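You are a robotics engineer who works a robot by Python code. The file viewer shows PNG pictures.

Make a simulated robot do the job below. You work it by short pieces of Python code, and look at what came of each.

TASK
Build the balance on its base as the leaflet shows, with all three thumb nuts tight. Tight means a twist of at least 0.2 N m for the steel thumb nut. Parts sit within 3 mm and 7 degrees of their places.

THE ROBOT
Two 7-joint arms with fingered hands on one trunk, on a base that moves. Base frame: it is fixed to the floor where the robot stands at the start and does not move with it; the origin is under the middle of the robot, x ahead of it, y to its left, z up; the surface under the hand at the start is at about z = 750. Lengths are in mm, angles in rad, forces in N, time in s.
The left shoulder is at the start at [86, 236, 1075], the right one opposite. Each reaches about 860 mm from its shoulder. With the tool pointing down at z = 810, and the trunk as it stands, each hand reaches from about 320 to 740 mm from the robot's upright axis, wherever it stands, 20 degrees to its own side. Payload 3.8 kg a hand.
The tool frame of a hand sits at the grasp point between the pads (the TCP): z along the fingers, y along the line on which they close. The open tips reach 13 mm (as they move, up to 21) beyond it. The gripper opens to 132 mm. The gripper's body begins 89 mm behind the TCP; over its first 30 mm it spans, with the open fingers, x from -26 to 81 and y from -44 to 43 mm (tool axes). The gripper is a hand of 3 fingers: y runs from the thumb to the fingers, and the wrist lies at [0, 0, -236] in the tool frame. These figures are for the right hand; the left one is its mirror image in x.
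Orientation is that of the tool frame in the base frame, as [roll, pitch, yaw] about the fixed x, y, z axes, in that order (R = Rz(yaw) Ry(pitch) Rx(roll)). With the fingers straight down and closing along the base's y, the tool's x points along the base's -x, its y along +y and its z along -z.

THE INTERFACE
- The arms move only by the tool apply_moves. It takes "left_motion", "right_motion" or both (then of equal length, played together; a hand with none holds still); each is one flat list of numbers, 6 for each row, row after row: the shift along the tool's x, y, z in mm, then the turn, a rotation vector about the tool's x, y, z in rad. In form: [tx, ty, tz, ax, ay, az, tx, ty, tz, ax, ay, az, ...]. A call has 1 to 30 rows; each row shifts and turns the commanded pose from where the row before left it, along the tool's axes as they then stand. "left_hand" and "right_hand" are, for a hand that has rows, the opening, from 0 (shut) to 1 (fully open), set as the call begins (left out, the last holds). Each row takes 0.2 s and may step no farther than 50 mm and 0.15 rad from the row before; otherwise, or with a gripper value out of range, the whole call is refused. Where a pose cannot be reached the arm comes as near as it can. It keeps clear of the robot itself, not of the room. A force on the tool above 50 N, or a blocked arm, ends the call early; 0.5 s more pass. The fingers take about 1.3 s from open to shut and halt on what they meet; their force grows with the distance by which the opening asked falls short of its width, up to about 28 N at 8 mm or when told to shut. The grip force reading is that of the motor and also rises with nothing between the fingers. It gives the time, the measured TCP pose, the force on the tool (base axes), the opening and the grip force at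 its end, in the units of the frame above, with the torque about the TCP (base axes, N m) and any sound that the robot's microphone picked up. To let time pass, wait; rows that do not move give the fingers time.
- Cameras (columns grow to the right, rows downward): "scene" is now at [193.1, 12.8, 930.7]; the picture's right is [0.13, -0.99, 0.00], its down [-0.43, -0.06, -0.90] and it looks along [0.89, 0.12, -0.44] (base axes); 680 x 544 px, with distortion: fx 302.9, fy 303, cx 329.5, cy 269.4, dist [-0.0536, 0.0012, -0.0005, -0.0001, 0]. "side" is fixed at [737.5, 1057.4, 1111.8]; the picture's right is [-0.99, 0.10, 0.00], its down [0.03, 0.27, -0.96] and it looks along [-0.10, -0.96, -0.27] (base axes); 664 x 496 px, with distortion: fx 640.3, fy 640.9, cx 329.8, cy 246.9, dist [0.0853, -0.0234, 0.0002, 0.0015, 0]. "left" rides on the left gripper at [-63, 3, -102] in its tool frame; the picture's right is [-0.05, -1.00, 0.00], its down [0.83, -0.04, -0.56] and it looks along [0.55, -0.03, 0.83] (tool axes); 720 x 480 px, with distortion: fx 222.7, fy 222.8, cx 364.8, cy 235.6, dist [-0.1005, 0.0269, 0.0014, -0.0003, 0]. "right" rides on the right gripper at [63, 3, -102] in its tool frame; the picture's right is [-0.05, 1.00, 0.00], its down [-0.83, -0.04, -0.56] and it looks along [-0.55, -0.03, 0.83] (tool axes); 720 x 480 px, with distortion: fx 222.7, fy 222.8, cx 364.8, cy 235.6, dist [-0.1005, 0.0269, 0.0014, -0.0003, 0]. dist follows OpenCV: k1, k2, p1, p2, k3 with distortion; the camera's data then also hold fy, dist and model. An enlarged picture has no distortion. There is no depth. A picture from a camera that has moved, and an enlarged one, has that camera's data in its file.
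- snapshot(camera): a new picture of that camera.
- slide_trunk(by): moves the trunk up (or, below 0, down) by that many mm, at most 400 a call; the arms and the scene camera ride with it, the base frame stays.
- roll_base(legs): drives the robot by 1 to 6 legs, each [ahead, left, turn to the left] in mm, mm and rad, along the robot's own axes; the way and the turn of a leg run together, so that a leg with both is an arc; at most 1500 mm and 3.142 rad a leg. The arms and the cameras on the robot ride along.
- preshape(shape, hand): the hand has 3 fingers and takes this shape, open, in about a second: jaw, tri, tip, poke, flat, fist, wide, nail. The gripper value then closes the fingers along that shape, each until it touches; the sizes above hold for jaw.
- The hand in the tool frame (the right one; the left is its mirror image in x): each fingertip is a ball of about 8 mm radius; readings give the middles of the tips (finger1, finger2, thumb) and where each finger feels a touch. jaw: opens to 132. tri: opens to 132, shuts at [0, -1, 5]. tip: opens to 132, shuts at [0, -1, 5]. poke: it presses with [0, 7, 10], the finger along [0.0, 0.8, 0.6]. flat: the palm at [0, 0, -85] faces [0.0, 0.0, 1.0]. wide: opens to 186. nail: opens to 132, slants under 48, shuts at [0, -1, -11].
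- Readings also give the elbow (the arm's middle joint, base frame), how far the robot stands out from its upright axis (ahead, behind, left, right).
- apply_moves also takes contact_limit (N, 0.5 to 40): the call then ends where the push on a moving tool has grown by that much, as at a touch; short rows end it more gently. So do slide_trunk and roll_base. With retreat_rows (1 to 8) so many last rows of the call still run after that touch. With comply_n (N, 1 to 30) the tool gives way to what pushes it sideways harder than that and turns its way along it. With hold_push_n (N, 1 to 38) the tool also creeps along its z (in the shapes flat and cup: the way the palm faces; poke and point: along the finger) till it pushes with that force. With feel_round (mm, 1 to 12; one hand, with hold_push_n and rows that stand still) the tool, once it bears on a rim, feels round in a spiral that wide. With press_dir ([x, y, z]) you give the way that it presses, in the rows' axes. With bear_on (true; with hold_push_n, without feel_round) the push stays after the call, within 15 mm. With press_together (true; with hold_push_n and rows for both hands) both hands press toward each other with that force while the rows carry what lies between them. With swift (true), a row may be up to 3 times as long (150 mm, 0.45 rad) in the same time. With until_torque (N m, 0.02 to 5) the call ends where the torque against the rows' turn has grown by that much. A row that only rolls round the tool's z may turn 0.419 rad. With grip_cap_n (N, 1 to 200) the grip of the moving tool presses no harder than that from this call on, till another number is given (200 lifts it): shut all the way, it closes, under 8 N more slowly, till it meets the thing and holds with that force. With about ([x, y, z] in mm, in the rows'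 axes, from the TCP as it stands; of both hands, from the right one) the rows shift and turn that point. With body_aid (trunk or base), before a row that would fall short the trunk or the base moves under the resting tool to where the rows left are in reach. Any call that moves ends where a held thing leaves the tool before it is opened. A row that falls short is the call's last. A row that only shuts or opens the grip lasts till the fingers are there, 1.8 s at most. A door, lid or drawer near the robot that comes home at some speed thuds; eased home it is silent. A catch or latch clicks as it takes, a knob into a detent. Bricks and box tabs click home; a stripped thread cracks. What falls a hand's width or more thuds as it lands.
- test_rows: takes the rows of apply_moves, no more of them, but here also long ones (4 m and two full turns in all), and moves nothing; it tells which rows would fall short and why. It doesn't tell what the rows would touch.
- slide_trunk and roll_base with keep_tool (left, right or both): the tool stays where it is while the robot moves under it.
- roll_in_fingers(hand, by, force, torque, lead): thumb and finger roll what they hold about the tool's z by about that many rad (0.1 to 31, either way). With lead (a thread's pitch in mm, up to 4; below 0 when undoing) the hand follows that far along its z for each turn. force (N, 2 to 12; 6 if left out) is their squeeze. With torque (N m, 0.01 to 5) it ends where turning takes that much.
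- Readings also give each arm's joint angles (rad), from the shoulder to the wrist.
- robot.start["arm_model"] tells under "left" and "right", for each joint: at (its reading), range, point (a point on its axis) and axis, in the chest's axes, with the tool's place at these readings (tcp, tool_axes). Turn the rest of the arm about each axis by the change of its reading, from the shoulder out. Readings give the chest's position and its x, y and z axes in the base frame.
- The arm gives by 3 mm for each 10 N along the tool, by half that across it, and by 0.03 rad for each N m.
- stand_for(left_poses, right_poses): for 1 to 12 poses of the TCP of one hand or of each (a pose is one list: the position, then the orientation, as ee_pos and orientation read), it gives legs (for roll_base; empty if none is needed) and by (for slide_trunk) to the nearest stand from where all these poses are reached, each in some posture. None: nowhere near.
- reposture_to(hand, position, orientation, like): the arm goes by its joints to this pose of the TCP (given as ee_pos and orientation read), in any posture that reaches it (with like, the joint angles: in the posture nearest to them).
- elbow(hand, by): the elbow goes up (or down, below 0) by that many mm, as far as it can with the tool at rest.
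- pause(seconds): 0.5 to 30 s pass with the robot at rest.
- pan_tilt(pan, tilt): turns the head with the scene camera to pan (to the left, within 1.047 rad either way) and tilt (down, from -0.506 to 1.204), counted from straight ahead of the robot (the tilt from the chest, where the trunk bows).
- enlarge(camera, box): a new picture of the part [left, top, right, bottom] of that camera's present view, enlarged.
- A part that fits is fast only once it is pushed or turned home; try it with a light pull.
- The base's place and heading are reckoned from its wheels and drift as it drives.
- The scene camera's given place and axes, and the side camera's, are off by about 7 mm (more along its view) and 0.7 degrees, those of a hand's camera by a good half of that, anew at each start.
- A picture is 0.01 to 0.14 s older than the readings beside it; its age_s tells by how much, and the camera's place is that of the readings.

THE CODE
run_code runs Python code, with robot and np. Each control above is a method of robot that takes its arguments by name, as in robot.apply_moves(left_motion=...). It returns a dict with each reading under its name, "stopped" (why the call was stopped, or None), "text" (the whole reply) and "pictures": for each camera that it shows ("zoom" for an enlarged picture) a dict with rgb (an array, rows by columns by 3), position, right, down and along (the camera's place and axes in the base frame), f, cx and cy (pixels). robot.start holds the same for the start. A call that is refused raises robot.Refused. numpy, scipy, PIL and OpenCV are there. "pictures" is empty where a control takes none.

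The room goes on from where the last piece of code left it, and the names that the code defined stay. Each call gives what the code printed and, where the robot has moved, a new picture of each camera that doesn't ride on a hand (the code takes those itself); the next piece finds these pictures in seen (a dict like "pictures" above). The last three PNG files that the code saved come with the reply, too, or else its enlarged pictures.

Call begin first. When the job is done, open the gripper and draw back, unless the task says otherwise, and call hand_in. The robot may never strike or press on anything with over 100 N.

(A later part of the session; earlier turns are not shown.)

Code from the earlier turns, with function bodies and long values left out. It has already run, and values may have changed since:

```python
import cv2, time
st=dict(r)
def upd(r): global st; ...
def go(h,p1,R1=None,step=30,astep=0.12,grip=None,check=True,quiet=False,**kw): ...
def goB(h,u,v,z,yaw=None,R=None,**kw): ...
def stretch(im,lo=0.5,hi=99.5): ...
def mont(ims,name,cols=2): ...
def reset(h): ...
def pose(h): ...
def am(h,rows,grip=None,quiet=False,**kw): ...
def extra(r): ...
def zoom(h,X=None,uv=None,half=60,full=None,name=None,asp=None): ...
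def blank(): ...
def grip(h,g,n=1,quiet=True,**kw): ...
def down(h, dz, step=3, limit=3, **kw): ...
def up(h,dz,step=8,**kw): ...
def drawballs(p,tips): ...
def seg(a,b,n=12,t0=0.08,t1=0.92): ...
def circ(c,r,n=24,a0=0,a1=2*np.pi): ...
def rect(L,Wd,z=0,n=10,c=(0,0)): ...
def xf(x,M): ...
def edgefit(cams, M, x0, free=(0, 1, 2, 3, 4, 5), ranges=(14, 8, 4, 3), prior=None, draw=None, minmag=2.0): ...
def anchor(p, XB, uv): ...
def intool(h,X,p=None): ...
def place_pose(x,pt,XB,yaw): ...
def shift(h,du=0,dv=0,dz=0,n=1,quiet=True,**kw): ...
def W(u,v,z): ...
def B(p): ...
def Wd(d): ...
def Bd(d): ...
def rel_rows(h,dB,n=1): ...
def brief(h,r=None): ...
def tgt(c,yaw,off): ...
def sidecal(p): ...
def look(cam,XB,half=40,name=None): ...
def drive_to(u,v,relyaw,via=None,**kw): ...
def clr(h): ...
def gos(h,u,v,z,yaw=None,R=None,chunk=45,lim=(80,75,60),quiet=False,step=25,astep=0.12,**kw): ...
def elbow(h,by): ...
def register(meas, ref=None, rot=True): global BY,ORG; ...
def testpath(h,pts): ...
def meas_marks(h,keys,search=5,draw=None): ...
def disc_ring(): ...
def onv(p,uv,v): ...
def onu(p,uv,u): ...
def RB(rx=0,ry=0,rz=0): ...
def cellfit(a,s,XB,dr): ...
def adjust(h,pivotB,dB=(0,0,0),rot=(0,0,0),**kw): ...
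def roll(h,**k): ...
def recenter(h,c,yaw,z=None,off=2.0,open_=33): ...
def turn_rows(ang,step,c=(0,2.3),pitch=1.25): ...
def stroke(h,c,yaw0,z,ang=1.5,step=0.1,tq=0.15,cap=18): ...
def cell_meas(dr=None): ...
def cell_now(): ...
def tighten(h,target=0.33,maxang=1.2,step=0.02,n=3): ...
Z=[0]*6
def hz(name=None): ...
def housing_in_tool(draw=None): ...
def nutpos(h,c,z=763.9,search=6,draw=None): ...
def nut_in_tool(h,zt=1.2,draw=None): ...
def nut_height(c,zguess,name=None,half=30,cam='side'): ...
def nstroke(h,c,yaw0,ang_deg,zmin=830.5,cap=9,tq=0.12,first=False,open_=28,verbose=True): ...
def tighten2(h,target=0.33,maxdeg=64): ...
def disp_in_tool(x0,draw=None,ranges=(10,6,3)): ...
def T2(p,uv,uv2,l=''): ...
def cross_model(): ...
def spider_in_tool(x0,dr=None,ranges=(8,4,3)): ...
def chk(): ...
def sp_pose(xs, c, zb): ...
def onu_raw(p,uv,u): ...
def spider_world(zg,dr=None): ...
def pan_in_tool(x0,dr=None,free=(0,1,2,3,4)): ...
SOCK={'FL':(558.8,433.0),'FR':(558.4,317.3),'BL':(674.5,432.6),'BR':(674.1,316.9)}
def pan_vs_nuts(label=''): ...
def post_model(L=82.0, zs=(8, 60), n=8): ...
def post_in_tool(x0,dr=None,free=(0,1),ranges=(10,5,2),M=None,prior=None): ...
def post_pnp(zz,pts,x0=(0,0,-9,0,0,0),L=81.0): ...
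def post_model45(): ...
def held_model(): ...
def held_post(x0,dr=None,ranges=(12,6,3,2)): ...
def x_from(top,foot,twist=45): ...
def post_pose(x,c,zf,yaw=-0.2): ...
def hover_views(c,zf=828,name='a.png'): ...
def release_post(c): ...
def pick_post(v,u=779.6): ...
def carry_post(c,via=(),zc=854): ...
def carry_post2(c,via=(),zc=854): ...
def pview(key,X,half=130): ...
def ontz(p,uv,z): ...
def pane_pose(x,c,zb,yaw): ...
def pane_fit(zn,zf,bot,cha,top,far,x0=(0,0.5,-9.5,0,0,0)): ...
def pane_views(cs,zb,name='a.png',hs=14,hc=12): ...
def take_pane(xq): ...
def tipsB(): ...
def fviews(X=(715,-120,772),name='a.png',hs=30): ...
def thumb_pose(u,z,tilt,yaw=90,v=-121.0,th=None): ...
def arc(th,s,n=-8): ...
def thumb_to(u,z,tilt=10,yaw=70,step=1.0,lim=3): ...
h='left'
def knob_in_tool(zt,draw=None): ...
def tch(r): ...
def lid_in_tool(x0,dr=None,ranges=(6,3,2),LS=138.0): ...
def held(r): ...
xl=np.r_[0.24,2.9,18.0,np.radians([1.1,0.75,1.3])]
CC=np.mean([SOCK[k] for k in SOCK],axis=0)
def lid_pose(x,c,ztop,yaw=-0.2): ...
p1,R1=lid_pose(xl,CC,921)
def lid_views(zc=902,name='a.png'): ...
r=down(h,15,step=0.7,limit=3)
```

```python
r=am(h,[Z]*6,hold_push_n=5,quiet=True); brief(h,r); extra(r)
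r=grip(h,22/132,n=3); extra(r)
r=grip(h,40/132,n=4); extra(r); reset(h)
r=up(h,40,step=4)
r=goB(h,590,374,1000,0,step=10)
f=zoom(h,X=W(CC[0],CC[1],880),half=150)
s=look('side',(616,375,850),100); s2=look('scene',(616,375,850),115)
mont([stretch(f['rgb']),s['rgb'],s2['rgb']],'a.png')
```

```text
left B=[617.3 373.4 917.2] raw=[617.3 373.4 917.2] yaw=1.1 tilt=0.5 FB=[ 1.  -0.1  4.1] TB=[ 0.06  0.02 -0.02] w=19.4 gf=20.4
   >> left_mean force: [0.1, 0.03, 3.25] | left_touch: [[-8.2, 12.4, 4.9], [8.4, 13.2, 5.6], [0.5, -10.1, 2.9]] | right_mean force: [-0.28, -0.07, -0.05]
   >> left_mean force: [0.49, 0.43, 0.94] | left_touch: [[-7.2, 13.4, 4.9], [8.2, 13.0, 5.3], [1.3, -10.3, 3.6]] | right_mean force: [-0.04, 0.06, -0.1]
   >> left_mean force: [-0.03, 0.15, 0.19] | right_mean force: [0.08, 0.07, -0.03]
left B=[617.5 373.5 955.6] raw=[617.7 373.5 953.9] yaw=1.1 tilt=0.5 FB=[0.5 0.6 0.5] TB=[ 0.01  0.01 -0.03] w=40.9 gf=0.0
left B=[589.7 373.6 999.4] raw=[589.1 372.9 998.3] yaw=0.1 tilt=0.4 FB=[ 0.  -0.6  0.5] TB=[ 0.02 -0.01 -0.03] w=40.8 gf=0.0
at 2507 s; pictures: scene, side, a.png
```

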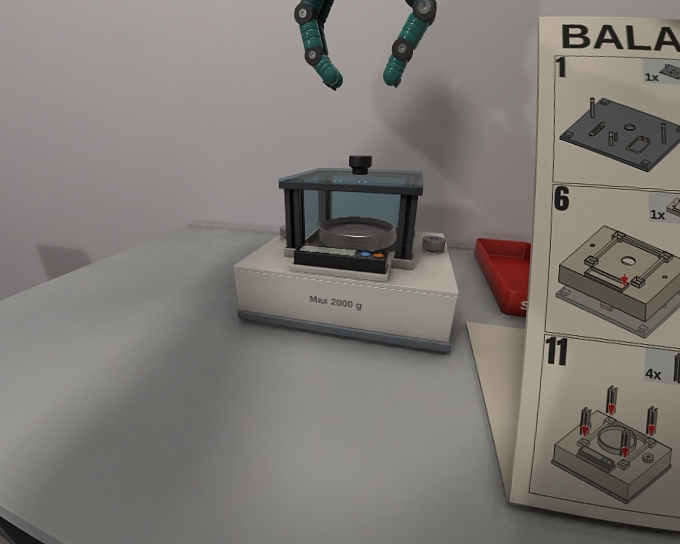

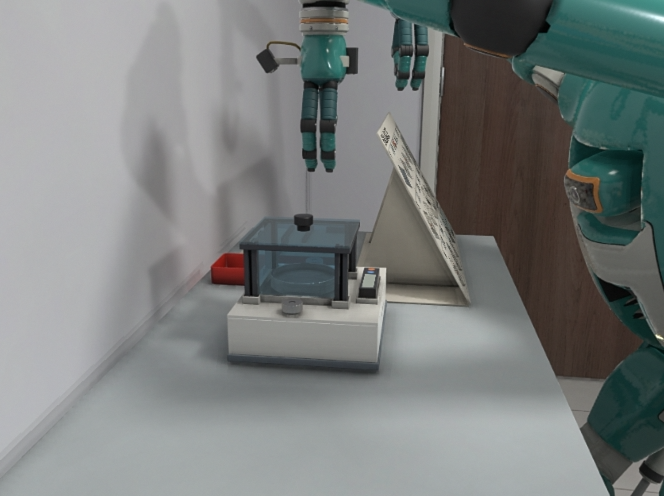

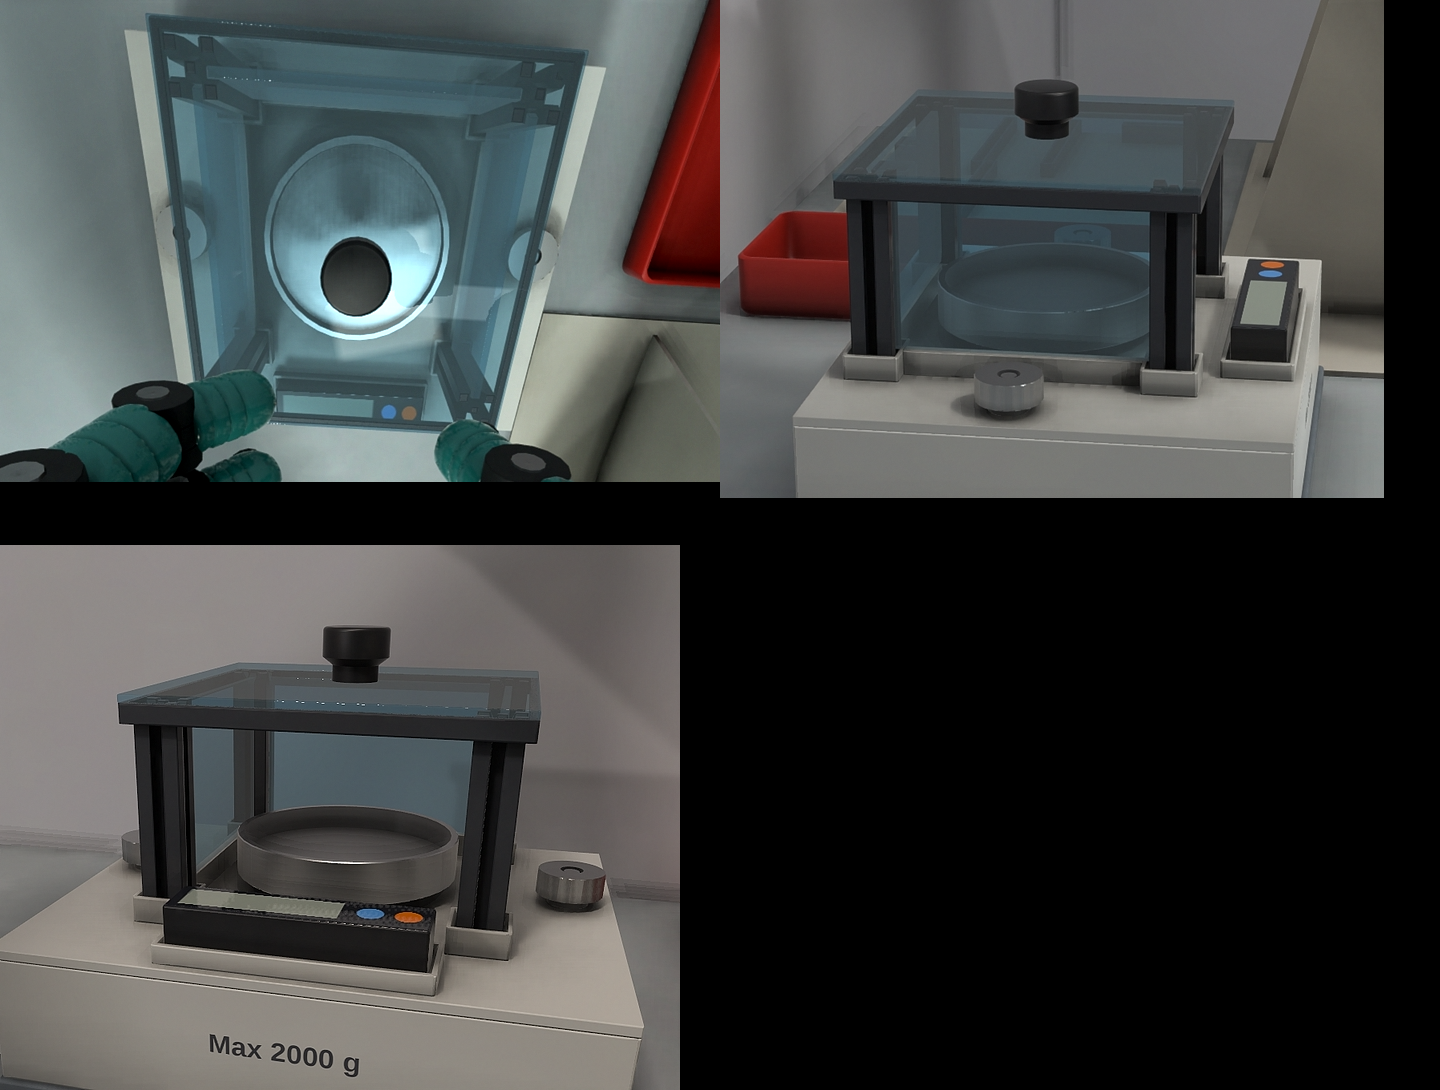

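```python
r=goB(h,480,480,1030,10,step=20,quiet=True)
r=goB(h,330,660,1060,25,step=25)
r=grip('left',1.0,n=5)
h='right'; reset(h)
gos(h,430,120,1110,15)
r=grip('right',1.0,n=5)
r=upd(robot.pause(seconds=5)); print([l for l in r['text'].split('\n') if 'heard' in l or 'grip_width' in l])
lv=[look('side',(CC[0]+63,CC[1]+63,893),22),look('side',(CC[0]-63,CC[1]+63,893),22),look('scene',(CC[0]-63,CC[1]+63,893),20),look('scene',(CC[0]-63,CC[1]-63,893),20)]
s=look('side',(616,375,835),130); s2=look('scene',(616,375,835),135)
mont([cv2.resize(s['rgb'],(520,388))]+[cv2.resize(stretch(x['rgb']),(520,388)) for x in lv[:2]]+[cv2.resize(s2['rgb'],(520,416))]+[cv2.resize(stretch(x['rgb']),(520,416)) for x in lv[2:]],'a.png',cols=3)
```

```text
left B=[ 329.3  659.6 1059.8] raw=[ 326.4  657.9 1059.1] yaw=25.0 tilt=0.4 FB=[-0.4 -0.1 -0.3] TB=[-0.03  0.02 -0.01] w=40.8 gf=0.1
right B=[ 429.3  120.4 1109.5] raw=[ 427.8  121.2 1108.4] yaw=15.0 tilt=0.1 FB=[ 0.3 -0.3  0.1] TB=[-0.01 -0.02 -0.02] w=20.0 gf=0.0
   min clearance [251. 257. 106.] now [252. 257. 135.] elbow [ 408. -162. 1245.]
['left_grip_width: 130.9', 'right_grip_width: 131.5']
at 2522 s; pictures: scene, side, a.png
```

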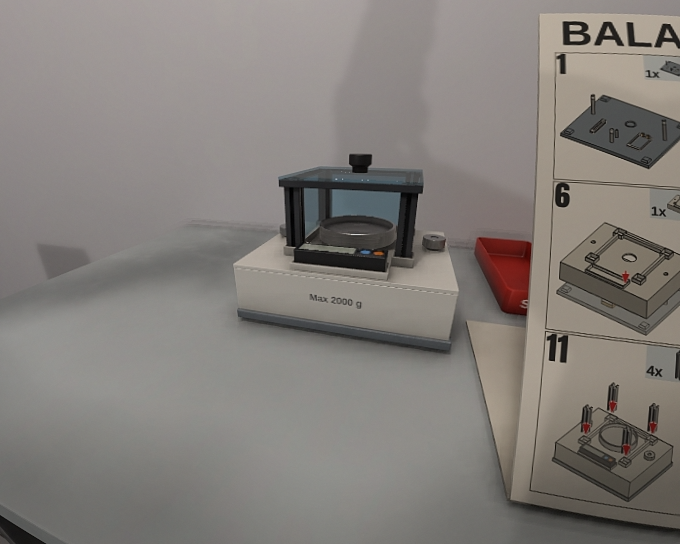

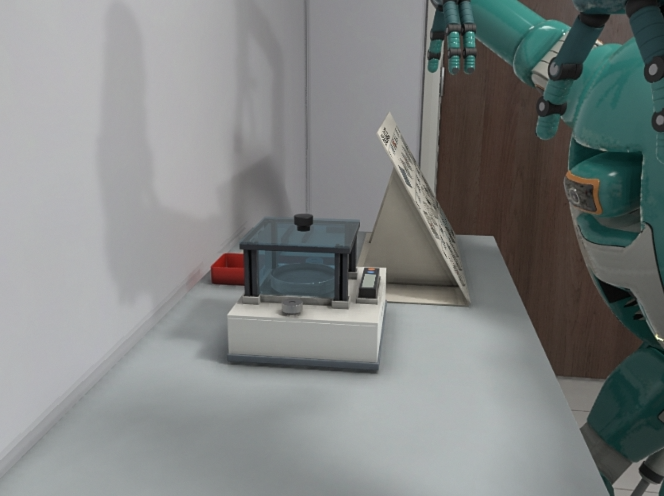

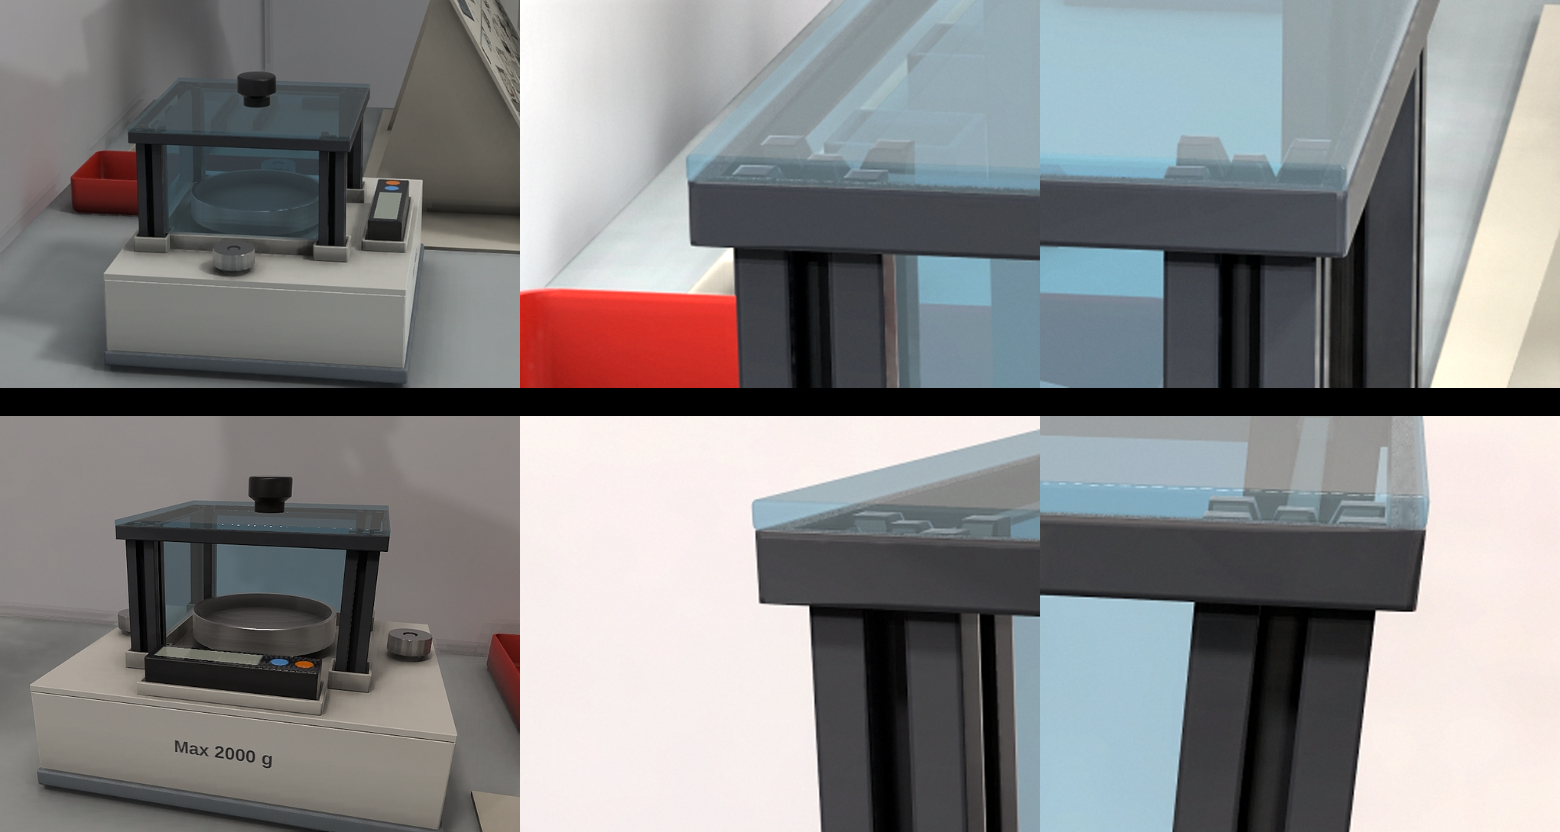

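Request:
hand_in()

```text
Handed in.
```

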